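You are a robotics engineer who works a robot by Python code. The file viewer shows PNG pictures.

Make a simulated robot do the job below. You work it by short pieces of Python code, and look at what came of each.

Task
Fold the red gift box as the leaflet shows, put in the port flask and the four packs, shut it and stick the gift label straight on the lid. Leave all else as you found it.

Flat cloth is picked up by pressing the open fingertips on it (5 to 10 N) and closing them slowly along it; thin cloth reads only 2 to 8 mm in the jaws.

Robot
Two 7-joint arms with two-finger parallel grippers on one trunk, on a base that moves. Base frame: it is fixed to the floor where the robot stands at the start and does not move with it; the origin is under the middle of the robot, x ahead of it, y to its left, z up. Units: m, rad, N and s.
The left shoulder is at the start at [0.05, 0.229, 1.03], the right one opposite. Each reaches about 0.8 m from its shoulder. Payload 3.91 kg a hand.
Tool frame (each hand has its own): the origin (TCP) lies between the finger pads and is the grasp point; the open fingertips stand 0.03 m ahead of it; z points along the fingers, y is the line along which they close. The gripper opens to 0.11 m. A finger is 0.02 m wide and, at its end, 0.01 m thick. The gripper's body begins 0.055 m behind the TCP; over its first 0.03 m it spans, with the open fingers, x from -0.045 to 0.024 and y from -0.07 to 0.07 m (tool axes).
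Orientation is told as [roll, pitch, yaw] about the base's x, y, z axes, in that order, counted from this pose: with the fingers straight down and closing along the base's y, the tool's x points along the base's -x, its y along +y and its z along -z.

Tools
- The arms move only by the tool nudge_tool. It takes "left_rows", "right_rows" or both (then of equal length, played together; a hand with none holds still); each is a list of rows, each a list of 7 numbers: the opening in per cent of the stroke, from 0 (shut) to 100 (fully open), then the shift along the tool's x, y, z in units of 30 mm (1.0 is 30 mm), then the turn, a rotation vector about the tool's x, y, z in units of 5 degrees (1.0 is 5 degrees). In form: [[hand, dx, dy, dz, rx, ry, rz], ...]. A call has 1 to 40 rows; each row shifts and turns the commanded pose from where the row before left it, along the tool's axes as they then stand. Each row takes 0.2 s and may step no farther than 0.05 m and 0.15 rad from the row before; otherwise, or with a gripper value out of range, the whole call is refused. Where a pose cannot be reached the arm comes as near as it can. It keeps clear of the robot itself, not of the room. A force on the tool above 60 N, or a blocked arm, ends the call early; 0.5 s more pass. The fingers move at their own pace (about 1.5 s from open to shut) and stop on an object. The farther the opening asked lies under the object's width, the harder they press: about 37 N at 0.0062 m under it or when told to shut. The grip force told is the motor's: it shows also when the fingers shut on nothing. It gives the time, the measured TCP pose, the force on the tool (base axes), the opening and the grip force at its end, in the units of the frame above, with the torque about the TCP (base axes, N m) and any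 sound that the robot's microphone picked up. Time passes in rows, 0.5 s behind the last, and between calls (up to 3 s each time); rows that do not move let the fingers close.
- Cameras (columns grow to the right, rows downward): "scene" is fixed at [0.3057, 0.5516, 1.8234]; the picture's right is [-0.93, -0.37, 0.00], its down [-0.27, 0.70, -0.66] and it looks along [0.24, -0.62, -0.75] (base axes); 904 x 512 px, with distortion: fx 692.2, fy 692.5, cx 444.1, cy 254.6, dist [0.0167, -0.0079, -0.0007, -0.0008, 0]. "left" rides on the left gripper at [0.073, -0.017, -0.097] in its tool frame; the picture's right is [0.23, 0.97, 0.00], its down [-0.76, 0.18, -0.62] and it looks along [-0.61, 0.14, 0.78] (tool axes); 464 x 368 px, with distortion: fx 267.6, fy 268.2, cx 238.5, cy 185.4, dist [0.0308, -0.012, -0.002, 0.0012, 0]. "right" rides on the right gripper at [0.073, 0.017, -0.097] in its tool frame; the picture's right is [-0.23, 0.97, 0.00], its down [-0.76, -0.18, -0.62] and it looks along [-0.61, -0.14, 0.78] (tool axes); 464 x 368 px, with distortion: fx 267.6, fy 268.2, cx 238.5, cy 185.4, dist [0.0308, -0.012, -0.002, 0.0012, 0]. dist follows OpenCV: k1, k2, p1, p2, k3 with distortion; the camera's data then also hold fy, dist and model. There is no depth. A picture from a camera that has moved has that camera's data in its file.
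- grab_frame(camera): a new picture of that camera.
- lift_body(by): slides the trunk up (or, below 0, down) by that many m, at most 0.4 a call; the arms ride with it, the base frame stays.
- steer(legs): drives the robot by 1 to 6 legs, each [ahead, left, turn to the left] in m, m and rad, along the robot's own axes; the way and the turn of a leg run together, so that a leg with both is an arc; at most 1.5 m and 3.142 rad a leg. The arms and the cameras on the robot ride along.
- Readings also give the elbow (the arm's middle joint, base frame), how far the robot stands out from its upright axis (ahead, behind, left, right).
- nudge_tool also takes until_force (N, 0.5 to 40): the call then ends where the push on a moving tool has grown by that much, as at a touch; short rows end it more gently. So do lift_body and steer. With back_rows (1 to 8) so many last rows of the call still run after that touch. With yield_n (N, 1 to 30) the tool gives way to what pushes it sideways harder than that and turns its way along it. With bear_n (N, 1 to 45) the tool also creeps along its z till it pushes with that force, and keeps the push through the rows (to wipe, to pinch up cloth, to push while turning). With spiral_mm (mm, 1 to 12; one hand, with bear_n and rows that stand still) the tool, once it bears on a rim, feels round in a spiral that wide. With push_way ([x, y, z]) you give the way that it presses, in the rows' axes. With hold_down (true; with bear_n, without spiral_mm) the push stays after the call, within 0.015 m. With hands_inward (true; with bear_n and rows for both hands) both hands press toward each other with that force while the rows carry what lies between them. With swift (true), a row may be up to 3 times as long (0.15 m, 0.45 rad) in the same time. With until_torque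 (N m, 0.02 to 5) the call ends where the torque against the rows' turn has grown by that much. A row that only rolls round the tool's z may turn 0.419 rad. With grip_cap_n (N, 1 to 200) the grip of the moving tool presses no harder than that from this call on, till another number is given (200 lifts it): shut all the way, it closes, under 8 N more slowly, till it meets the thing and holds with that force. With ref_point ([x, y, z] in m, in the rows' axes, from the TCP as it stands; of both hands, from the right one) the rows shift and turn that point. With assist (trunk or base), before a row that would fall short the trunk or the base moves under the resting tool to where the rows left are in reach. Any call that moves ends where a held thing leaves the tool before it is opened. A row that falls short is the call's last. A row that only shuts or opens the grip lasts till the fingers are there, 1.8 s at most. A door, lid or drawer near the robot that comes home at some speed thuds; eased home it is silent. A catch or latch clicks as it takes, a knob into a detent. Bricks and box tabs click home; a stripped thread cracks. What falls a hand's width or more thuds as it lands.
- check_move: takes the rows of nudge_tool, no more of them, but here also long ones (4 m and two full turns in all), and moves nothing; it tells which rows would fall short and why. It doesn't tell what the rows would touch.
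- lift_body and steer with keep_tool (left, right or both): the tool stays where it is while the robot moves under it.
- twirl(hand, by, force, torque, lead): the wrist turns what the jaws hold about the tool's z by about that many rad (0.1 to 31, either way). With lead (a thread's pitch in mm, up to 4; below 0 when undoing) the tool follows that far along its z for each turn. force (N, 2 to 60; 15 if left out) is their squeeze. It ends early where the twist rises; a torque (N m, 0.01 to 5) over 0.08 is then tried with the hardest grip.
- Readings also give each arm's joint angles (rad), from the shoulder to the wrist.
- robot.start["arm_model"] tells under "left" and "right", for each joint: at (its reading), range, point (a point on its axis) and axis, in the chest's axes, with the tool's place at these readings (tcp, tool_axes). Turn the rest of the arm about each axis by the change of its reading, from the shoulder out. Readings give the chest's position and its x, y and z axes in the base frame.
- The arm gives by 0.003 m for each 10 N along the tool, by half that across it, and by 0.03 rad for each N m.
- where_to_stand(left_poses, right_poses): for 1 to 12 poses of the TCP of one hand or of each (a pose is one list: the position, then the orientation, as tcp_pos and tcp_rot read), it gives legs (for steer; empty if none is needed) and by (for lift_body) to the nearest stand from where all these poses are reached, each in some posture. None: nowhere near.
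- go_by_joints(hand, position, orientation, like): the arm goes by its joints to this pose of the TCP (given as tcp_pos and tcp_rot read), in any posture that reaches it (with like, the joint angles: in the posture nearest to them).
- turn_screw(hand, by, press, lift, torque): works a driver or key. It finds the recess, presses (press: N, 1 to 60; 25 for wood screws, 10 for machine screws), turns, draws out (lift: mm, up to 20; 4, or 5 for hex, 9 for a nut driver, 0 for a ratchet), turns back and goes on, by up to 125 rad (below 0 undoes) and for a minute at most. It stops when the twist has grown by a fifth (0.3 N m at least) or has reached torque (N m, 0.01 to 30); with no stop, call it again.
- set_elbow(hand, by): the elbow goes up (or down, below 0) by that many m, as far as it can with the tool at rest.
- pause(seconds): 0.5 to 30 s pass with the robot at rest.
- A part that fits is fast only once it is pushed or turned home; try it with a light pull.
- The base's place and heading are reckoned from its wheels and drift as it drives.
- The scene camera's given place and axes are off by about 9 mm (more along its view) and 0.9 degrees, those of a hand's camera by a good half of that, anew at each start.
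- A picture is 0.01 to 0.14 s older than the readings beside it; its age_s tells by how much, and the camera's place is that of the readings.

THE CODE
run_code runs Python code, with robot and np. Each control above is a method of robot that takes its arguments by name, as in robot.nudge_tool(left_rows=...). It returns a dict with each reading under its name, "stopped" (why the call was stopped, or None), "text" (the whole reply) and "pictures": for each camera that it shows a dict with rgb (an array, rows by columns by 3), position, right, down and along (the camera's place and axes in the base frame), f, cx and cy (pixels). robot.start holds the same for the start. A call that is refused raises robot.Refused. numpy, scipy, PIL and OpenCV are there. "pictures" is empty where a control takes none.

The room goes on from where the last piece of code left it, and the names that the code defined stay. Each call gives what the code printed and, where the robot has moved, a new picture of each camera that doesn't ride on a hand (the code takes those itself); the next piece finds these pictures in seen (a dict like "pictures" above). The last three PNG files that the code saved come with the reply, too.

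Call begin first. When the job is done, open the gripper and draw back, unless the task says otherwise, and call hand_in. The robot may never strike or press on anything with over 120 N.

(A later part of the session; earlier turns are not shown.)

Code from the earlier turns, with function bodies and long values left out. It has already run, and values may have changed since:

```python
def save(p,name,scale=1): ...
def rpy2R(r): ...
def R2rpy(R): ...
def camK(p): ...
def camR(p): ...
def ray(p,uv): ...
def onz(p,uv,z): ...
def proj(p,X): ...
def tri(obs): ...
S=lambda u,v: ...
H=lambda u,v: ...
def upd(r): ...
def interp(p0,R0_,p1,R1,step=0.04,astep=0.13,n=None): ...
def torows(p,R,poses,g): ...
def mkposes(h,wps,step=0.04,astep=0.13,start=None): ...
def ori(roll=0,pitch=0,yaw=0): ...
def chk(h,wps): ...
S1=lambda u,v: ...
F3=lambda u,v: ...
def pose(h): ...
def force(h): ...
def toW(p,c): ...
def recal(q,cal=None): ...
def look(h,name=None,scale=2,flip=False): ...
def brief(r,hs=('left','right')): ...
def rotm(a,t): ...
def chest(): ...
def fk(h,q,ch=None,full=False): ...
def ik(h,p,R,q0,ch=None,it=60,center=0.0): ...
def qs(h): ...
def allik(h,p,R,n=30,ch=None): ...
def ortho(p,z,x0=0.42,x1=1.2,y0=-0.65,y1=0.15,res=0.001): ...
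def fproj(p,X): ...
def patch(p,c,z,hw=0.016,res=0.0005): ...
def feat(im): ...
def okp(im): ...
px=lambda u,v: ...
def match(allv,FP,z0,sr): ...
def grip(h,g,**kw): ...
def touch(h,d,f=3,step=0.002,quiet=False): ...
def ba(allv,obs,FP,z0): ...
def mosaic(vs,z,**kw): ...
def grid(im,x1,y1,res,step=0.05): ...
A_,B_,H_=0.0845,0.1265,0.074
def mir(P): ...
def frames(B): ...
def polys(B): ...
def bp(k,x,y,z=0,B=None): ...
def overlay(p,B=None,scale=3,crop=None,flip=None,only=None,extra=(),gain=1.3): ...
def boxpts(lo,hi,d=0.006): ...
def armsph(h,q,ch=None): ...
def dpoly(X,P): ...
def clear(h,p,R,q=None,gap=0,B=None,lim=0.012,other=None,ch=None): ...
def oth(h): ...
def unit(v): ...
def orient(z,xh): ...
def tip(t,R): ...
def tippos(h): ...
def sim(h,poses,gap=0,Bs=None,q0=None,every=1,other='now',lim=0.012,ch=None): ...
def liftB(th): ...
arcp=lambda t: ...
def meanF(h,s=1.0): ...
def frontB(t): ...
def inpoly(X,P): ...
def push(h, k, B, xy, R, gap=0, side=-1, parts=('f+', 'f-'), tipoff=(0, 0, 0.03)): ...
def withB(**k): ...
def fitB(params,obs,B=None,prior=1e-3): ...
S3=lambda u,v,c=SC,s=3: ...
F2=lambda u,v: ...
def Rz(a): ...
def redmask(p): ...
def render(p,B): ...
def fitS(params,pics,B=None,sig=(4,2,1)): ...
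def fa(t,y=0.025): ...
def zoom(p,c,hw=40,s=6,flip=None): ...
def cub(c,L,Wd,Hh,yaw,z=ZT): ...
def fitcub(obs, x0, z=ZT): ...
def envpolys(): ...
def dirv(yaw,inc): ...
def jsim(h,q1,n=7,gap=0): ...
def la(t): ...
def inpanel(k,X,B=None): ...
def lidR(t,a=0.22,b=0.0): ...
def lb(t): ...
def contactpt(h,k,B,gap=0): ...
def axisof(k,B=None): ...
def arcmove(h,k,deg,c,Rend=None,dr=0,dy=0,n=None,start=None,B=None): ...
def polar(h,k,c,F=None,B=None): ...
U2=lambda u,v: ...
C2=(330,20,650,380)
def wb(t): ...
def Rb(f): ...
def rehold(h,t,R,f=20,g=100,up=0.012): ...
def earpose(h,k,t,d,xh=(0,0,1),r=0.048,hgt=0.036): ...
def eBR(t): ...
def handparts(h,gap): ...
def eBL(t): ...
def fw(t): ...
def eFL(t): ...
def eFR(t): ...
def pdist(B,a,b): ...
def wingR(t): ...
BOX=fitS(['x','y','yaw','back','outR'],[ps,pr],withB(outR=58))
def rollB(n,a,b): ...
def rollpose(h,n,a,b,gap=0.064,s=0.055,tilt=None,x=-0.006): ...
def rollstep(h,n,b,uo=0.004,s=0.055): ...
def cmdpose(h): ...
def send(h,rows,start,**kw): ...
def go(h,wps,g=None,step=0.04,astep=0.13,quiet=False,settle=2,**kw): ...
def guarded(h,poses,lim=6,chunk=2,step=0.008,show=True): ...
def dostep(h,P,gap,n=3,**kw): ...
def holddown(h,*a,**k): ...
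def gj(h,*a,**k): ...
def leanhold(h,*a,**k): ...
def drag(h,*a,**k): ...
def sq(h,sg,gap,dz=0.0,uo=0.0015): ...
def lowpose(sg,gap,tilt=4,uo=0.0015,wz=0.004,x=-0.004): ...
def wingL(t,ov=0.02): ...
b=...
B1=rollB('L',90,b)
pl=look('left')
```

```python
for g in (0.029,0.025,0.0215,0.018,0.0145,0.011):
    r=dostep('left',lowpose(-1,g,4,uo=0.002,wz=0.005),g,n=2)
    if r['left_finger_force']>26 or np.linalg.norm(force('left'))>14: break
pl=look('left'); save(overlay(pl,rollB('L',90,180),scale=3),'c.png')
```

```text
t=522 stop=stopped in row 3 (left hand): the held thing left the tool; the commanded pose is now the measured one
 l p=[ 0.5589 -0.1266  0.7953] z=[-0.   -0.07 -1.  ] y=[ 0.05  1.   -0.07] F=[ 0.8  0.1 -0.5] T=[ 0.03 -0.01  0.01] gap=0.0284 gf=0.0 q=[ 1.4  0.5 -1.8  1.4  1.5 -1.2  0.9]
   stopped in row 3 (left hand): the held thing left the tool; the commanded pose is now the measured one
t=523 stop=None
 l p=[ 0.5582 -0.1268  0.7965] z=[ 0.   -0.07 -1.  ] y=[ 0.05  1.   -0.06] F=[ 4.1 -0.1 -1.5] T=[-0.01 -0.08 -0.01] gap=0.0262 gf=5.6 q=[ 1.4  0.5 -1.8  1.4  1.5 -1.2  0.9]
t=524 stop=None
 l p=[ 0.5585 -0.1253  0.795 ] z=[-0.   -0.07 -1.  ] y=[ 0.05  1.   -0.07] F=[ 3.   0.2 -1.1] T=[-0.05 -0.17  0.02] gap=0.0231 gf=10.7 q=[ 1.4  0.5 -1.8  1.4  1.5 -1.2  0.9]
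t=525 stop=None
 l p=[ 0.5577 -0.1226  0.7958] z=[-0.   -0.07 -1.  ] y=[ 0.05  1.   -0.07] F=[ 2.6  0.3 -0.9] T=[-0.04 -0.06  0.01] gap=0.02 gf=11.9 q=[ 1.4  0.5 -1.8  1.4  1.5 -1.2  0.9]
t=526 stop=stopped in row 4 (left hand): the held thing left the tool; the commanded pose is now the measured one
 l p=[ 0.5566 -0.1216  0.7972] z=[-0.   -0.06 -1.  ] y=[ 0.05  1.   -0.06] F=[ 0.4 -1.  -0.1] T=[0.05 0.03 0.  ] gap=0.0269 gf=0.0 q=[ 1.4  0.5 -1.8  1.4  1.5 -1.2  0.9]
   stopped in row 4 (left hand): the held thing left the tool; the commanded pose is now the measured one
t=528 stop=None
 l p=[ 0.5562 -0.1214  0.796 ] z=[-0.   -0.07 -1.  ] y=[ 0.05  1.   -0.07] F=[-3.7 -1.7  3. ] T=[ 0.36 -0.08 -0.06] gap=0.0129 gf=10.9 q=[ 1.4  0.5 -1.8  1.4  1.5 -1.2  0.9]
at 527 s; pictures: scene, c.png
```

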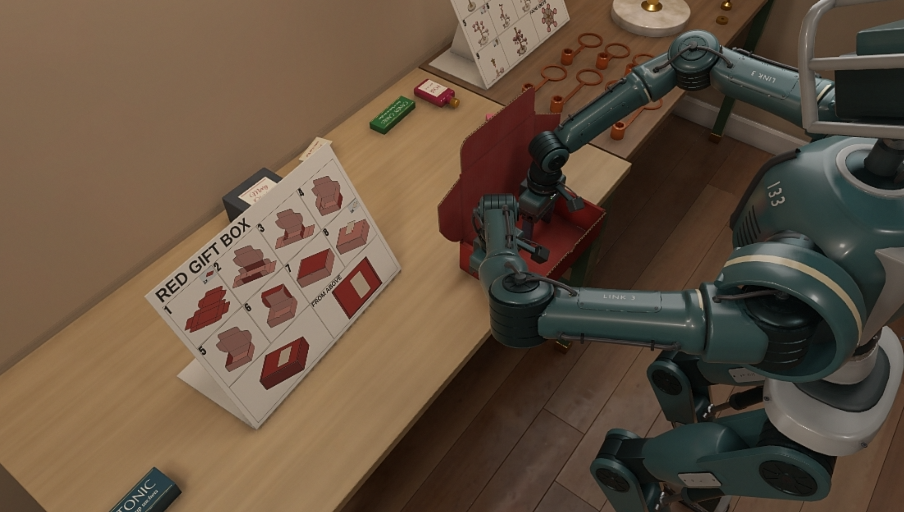

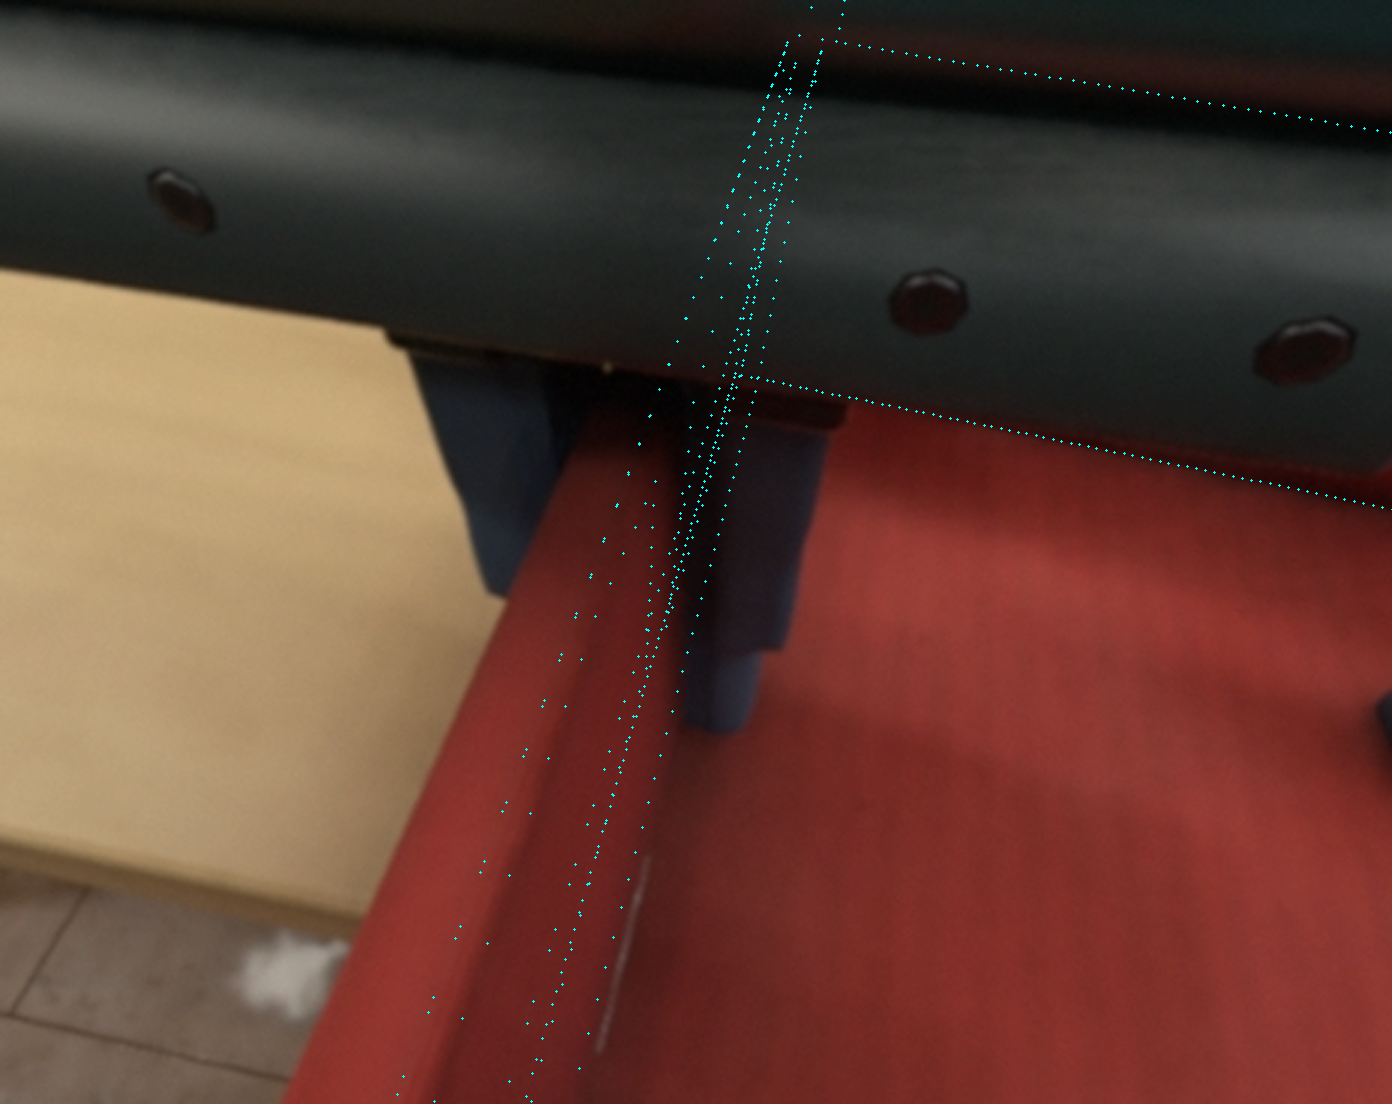

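```python
r=dostep('left',lowpose(-1,0.011,0.5,uo=0.002,wz=0.005),0.011,n=4)
r=dostep('left',lowpose(-1,0.0095,0.5,uo=0.0015,wz=0.005),0.0065,n=2)
r=dostep('left',lowpose(-1,0.009,0.5,uo=0.0015,wz=0.005),0.003,n=2)
brief(upd(robot.pause(seconds=1.5)))
pl=look('left'); save(overlay(pl,rollB('L',90,180),scale=3),'c.png')
```

```text
t=529 stop=None
 l p=[ 0.5571 -0.1225  0.7958] z=[-0.   -0.02 -1.  ] y=[ 0.04  1.   -0.02] F=[-2.5  2.5  1.4] T=[-0.06  0.07 -0.08] gap=0.0129 gf=9.4 q=[ 1.4  0.5 -1.8  1.4  1.5 -1.2  0.9]
t=530 stop=None
 l p=[ 0.5577 -0.1206  0.7972] z=[-0. -0. -1.] y=[ 0.05  1.   -0.  ] F=[-3.6  4.   2. ] T=[ 0.26 -0.02 -0.06] gap=0.0092 gf=20.0 q=[ 1.4  0.5 -1.8  1.4  1.5 -1.2  0.9]
t=536 stop=None
 l p=[ 0.5578 -0.1205  0.7971] z=[-0. -0. -1.] y=[ 0.05  1.   -0.  ] F=[-4.4  3.   2.6] T=[ 0.28 -0.04 -0.12] gap=0.0092 gf=20.4 q=[ 1.4  0.5 -1.8  1.4  1.5 -1.2  0.9]
t=537 stop=None
 l p=[ 0.5578 -0.1205  0.7971] z=[-0. -0. -1.] y=[ 0.05  1.   -0.  ] F=[-3.5  3.   2.7] T=[ 0.28  0.02 -0.13] gap=0.0092 gf=20.0 q=[ 1.4  0.5 -1.8  1.4  1.5 -1.2  0.9]
 r p=[ 0.5712 -0.2972  0.7928] z=[ 0.01  0.   -1.  ] y=[-0.01  1.    0.  ] F=[-0.2 -1.6 22.6] T=[-0.16  0.09  0.07] gap=0.0689 gf=0.5 q=[ 1.6  0.2 -2.1  1.2  1.8 -1.1  1. ]
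at 537 s; pictures: scene, c.png
```

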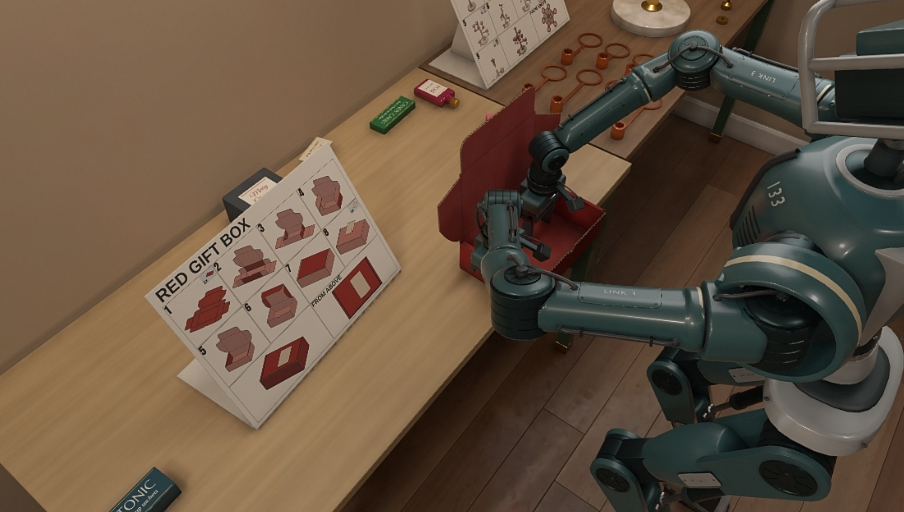

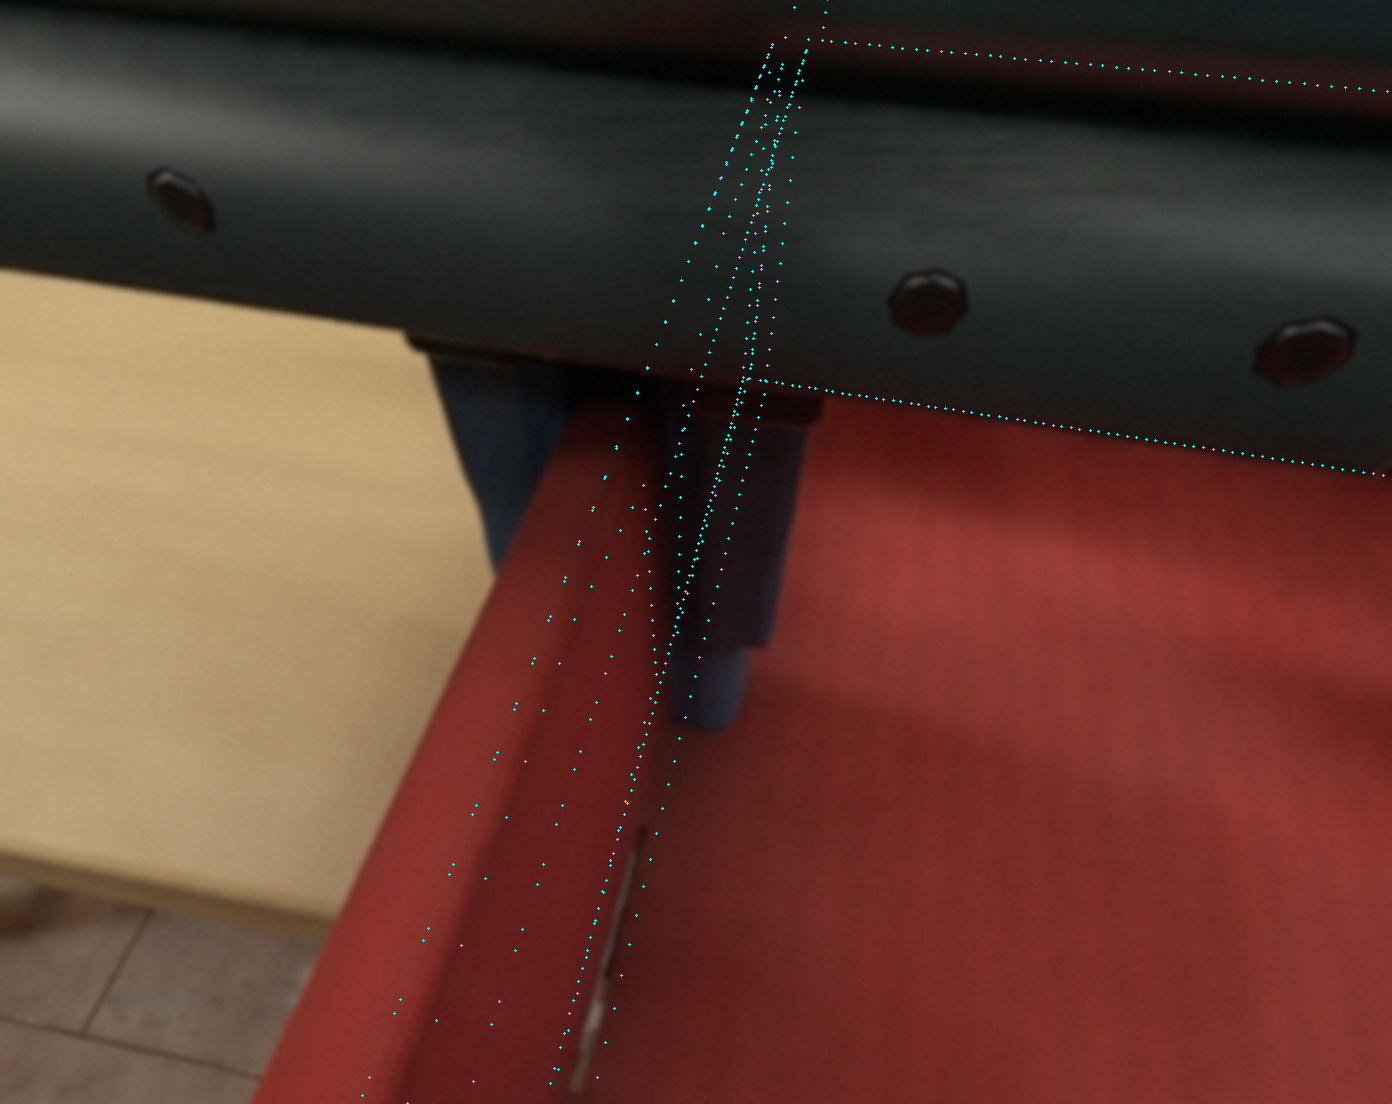

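```python
r=grip('left',0); brief(r,['left'])
brief(upd(robot.pause(seconds=1.0)),['left'])
r=grip('left',25); brief(r,['left'])
brief(upd(robot.pause(seconds=1.5)))
pl=look('left'); save(overlay(pl,rollB('L',90,180),scale=3),'c.png')
```

```text
t=542 stop=None
 l p=[ 0.5579 -0.1206  0.7971] z=[-0. -0. -1.] y=[ 0.05  1.   -0.  ] F=[-2.3  3.9  1.9] T=[ 0.29 -0.01 -0.12] gap=0.0092 gf=19.6 q=[ 1.4  0.5 -1.8  1.4  1.5 -1.2  0.9]
t=543 stop=None
 l p=[ 0.5579 -0.1206  0.7971] z=[-0. -0. -1.] y=[ 0.05  1.   -0.  ] F=[-2.7  2.4  3.2] T=[ 0.28  0.02 -0.14] gap=0.0092 gf=19.4 q=[ 1.4  0.5 -1.8  1.4  1.5 -1.2  0.9]
t=545 stop=None
 l p=[ 0.5579 -0.1207  0.7974] z=[ 0. -0. -1.] y=[0.05 1.   0.  ] F=[-0.3  0.1 -0.4] T=[ 0.   -0.01  0.03] gap=0.028 gf=0.0 q=[ 1.4  0.5 -1.8  1.4  1.5 -1.2  0.9]
t=546 stop=None
 l p=[ 0.5577 -0.1207  0.7973] z=[-0.  0. -1.] y=[0.05 1.   0.  ] F=[ 0.5 -0.2 -0.3] T=[ 0.05  0.03 -0.01] gap=0.028 gf=0.1 q=[ 1.4  0.5 -1.8  1.4  1.5 -1.2  0.9]
 r p=[ 0.5713 -0.2973  0.7928] z=[ 0.01 -0.   -1.  ] y=[-0.01  1.   -0.  ] F=[-0.5 -1.7 23.3] T=[-0.23  0.07  0.05] gap=0.0689 gf=0.3 q=[ 1.6  0.2 -2.1  1.2  1.8 -1.1  1. ]
at 547 s; pictures: scene, c.png
```

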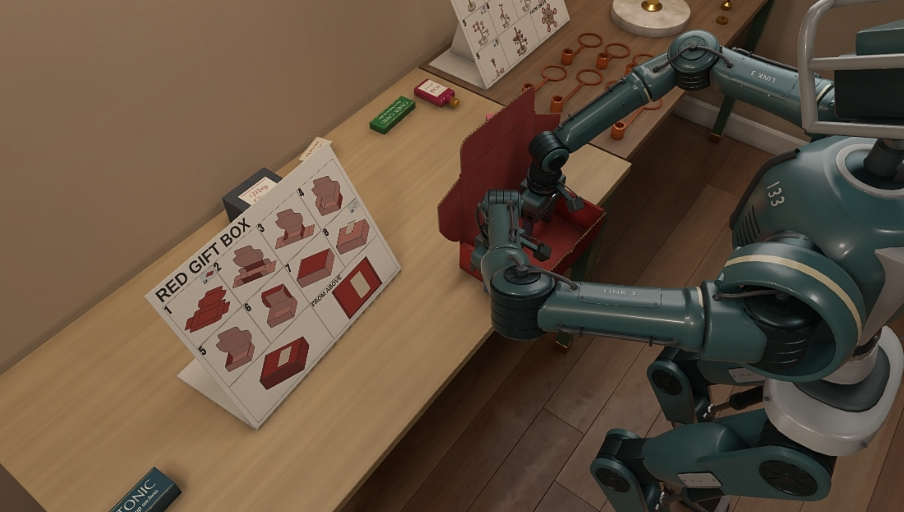

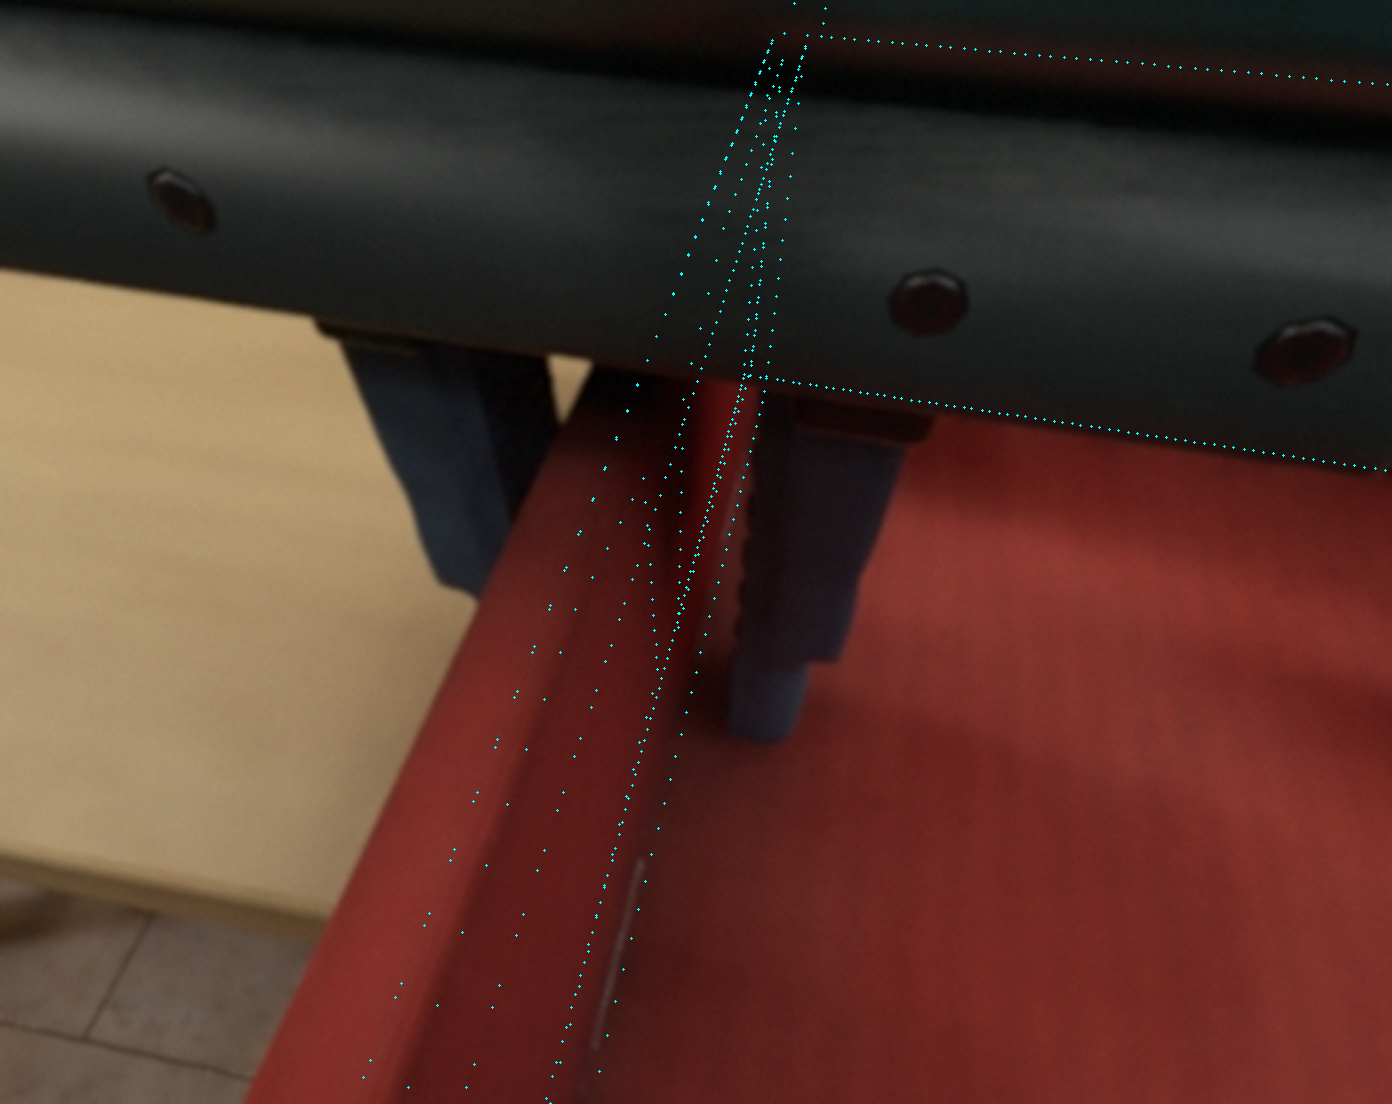

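```python
BOX.update(outL=89,spL=90,inL=91)
p,R=cmdpose('left')
r=go('left',[(p+[0,0,0.085],None)],step=0.015)
r=grip('left',0,grip_cap_n=200); brief(r,['left'])
Rv=ori(0,0,BOX['yaw'])
t=bp('base',0.0,B_-0.002,0.0755+0.008)
go('left',[tip(t,Rv)],step=0.01)
pl=look('left'); save(overlay(pl,BOX,scale=3),'c.png')
r=touch('left',(0,0,-0.014),f=3,step=0.001); print(inpanel('base',tippos('left')))
```

```text
t=548 stop=None
 l p=[ 0.5563 -0.1222  0.8818] z=[ 0.   -0.01 -1.  ] y=[ 0.04  1.   -0.01] F=[-0.1  0.2 -0.3] T=[-0.02 -0.01 -0.01] gap=0.028 gf=0.1 q=[ 1.6  0.5 -1.8  1.5  1.6 -1.4  1. ]
t=549 stop=None
 l p=[ 0.5566 -0.1225  0.8818] z=[ 0.   -0.01 -1.  ] y=[ 0.04  1.   -0.01] F=[-0.4  0.8  0.2] T=[-0.03 -0.01 -0.02] gap=0.0 gf=29.3 q=[ 1.6  0.5 -1.8  1.5  1.6 -1.4  1. ]
t=550 stop=None
 l p=[ 0.5606 -0.12    0.8747] z=[-0. -0. -1.] y=[ 0.04  1.   -0.  ] F=[-0.4  0.4 -0.4] T=[-0.03  0.   -0.02] gap=0.0 gf=28.7 q=[ 1.6  0.5 -1.8  1.5  1.6 -1.3  1. ]
t=552 stop=stopped in row 10 (left hand): the force on the tool changed by as much as was asked; the commanded pose now lies on the row's line, as far along as the tool got
 l p=[ 0.5621 -0.1207  0.8666] z=[-0. -0. -1.] y=[ 0.04  1.   -0.  ] F=[-0.7 -0.2  0.5] T=[ 0.02 -0.   -0.01] gap=0.0 gf=28.5 q=[ 1.6  0.5 -1.8  1.5  1.6 -1.3  0.9]
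   heard: click, click | stopped in row 10 (left hand): the force on the tool changed by as much as was asked; the commanded pose now lies on the row's line, as far along as the tool got
[0.0004 0.1251 0.0756]
at 552 s; pictures: scene, c.png
```

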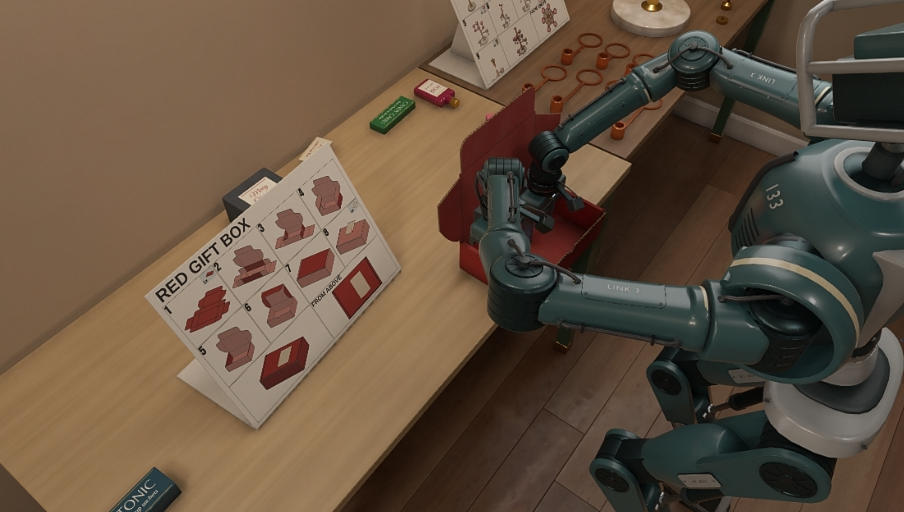

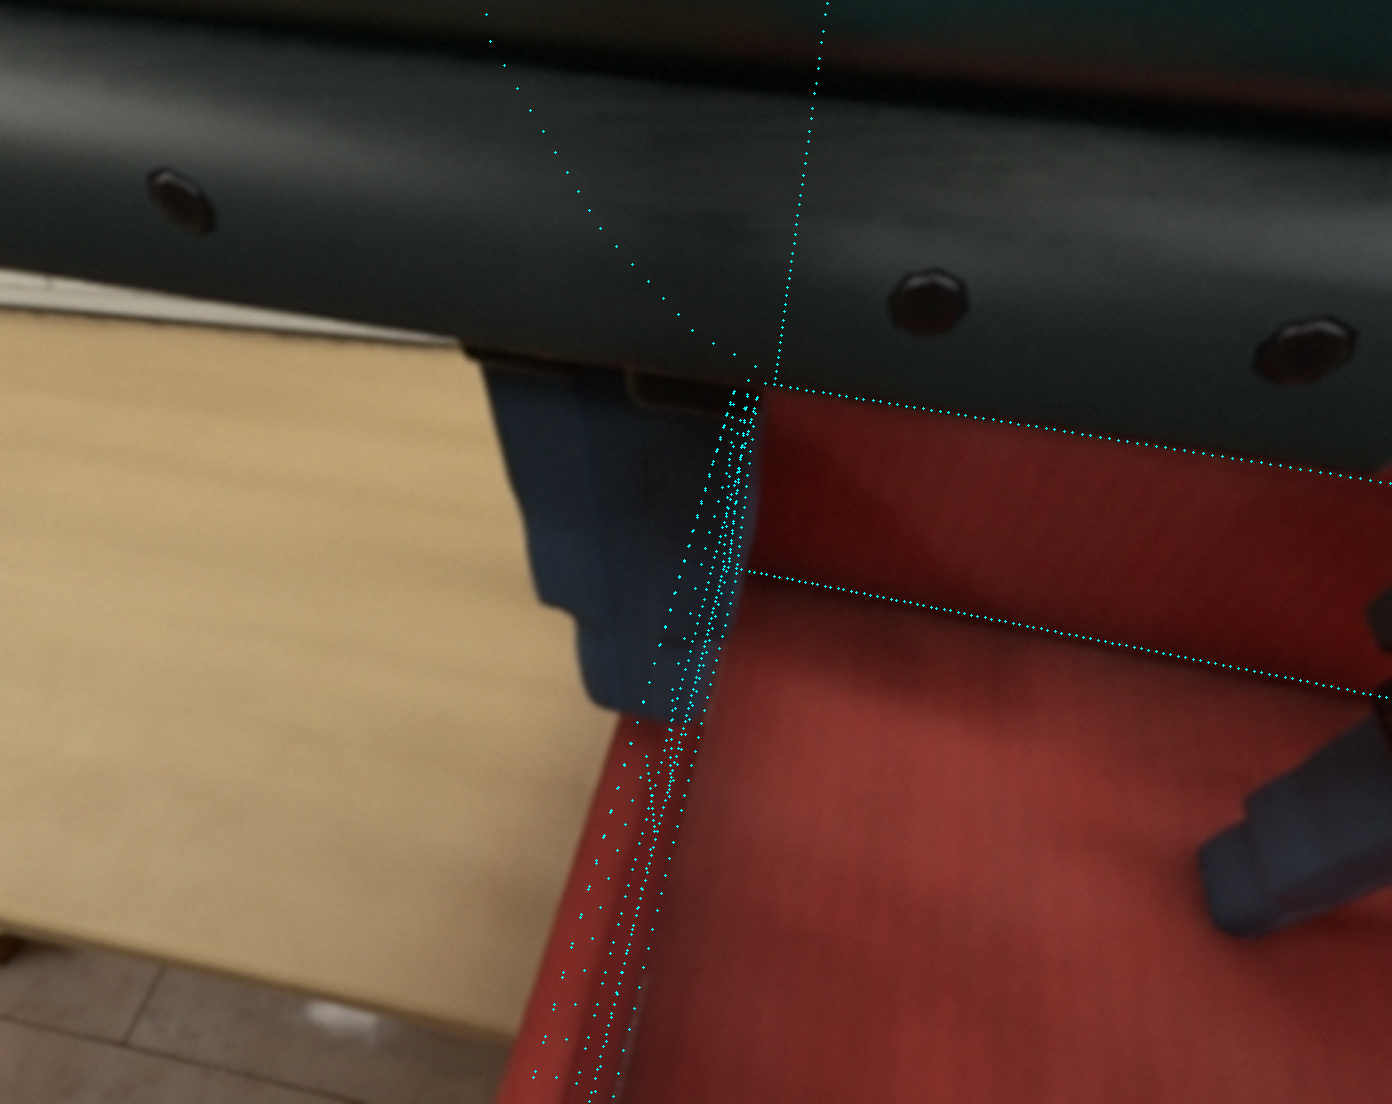

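```python
r=touch('left',(0,0,-0.006),f=7,step=0.001); print(inpanel('base',tippos('left')))
p,R=pose('left')
go('left',[(p+[0,0,0.015],None)],step=0.01,quiet=True)
r=grip('left',30)
t=bp('base',0.0,B_-0.002,0.035)
go('left',[tip(t,Rv)],step=0.01)
r=grip('left',0,grip_cap_n=15); brief(r,['left'])
p,R=pose('right')
go('right',[(p+[0,0,0.015],None),(p+[-0.01,-0.01,0.06],None),(p+[-0.02,-0.02,0.12],None),(p+[-0.03,-0.09,0.16],None)],step=0.02)
ps=look('scene'); save(overlay(ps,BOX,scale=3,crop=C2),'a.png')
pr=look('right'); save(overlay(pr,BOX,scale=3),'c.png')
```

```text
t=554 stop=stopped in row 6 (left hand): the force on the tool changed by as much as was asked; the commanded pose now lies on the row's line, as far along as the tool got
 l p=[ 0.562  -0.1202  0.8666] z=[-0.   -0.01 -1.  ] y=[ 0.04  1.   -0.01] F=[ 0.  -0.1  0.2] T=[-0.01 -0.01  0.02] gap=0.0 gf=28.9 q=[ 1.6  0.5 -1.8  1.5  1.6 -1.3  0.9]
   stopped in row 6 (left hand): the force on the tool changed by as much as was asked; the commanded pose now lies on the row's line, as far along as the tool got
[0.0002 0.1256 0.0756]
t=558 stop=None
 l p=[ 0.5614 -0.1189  0.8246] z=[ 0. -0. -1.] y=[ 0.05  1.   -0.  ] F=[-0.6  0.5  0. ] T=[-0.03  0.03  0.  ] gap=0.033 gf=0.0 q=[ 1.5  0.5 -1.8  1.5  1.5 -1.3  0.9]
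t=559 stop=None
 l p=[ 0.5617 -0.1205  0.8249] z=[ 0. -0. -1.] y=[ 0.05  1.   -0.  ] F=[ 0.6 -1.6 -0.5] T=[ 0.04 -0.03 -0.03] gap=0.0092 gf=20.2 q=[ 1.5  0.5 -1.8  1.5  1.5 -1.3  0.9]
t=563 stop=None
 r p=[ 0.539  -0.3871  0.9481] z=[-0.  0. -1.] y=[-0.01  1.    0.  ] F=[-0.2 -0.9  0.4] T=[ 0.02 -0.   -0.02] gap=0.0688 gf=0.1 q=[ 1.9  0.5 -2.   1.7  1.9 -1.3  1. ]
at 563 s; pictures: scene, a.png, c.png
```

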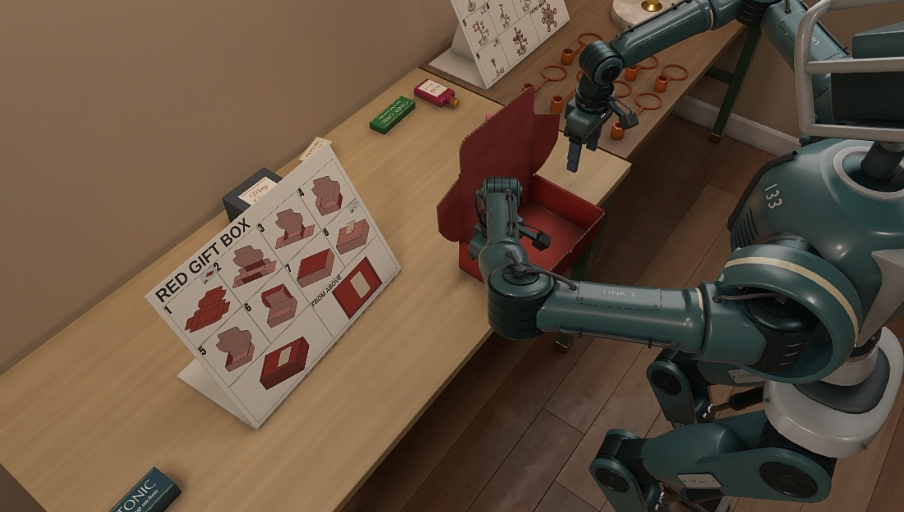

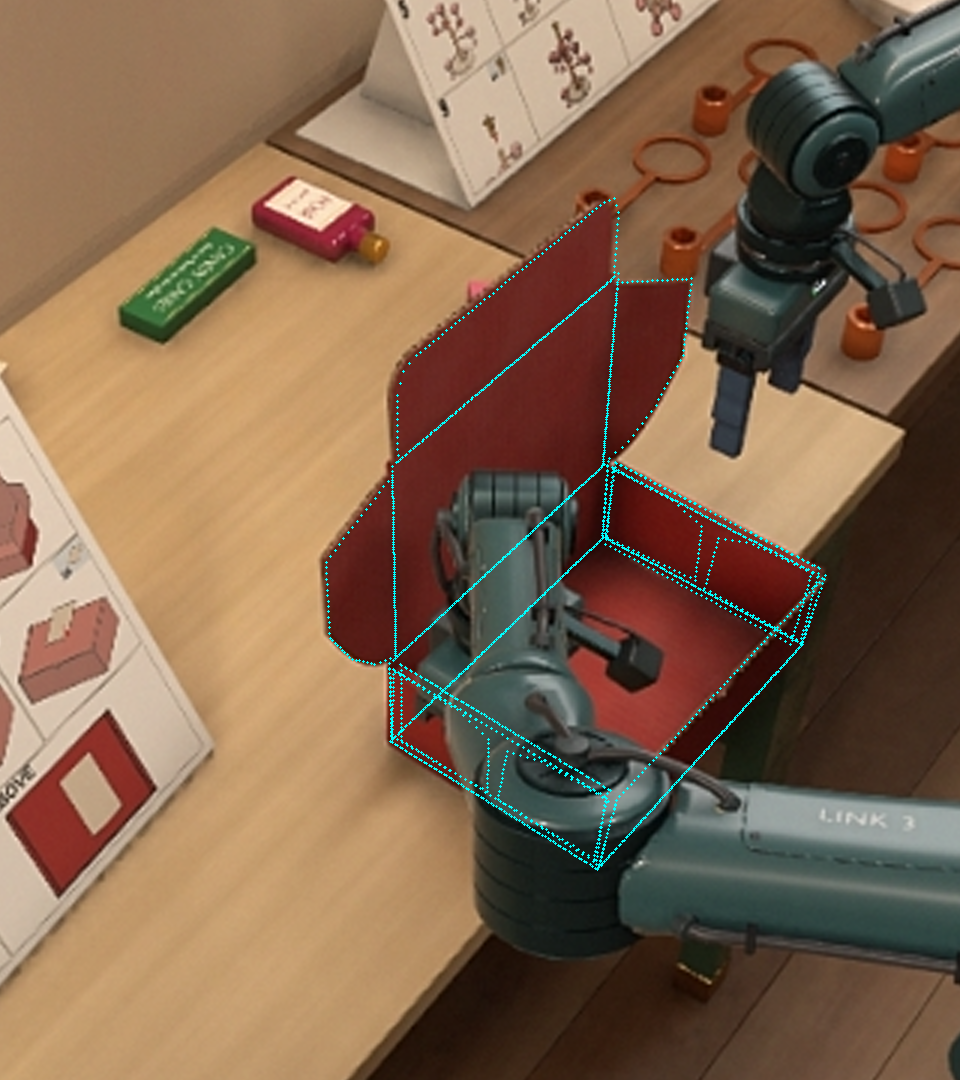

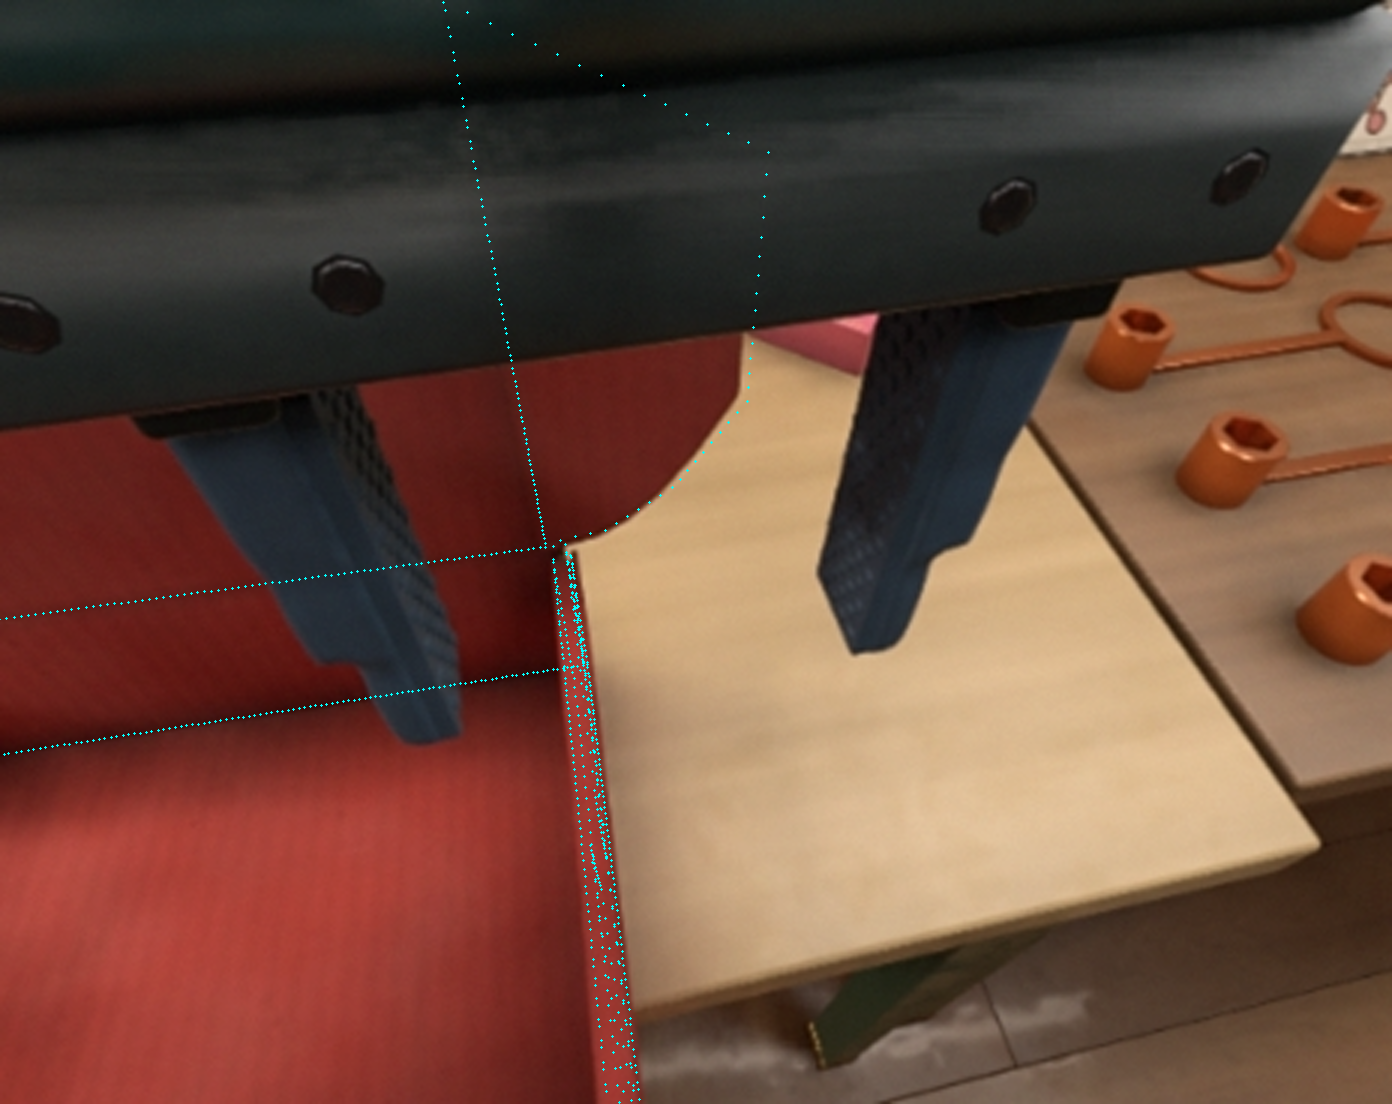

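```python
def slide(h,x,y,yaw,dz=0.0005,step=0.008):
    p,R=cmdpose(h); Q=Rz(yaw-BOX['yaw']); c=np.array([BOX['x'],BOX['y'],0]); c1=np.array([x,y,dz])
    r=go(h,[(c1+Q@(p-c),Q@R)],step=step,astep=0.02); BOX.update(x=x,y=y,yaw=yaw); return r
slide('left',0.610,-0.262,0.0)
r=grip('left',30,grip_cap_n=200)
p,R=cmdpose('left')
go('left',[(p+[-0.02,0,0.08],None),(p+[-0.07,0.0,0.14],None)],step=0.02)
pl=look('left'); ps=look('scene'); pr=look('right')
B1=fitS(['x','y','yaw'],[pl,ps,pr])
save(overlay(ps,B1,scale=3,crop=C2),'a.png'); save(overlay(pr,B1,scale=2),'b.png');save(overlay(pl,B1,scale=2),'c.png')
```

```text
t=565 stop=None
 l p=[ 0.6081 -0.1349  0.8254] z=[ 0. -0. -1.] y=[ 0.  1. -0.] F=[ 0.1 -1.2  0. ] T=[ 0.01  0.01 -0.02] gap=0.0092 gf=20.4 q=[ 1.5  0.4 -1.8  1.2  1.6 -1.3  0.8]
t=568 stop=None
 l p=[ 0.5382 -0.1341  0.9663] z=[ 0. -0. -1.] y=[ 0.  1. -0.] F=[ 0.4  0.1 -0.1] T=[-0.05 -0.   -0.02] gap=0.0331 gf=0.1 q=[ 1.7  0.5 -1.7  1.6  1.7 -1.5  1.1]
{'x': 0.607, 'y': -0.261, 'yaw': -0.1} info [6.  5.2 3.8]
at 568 s; pictures: scene, a.png, b.png, c.png
```

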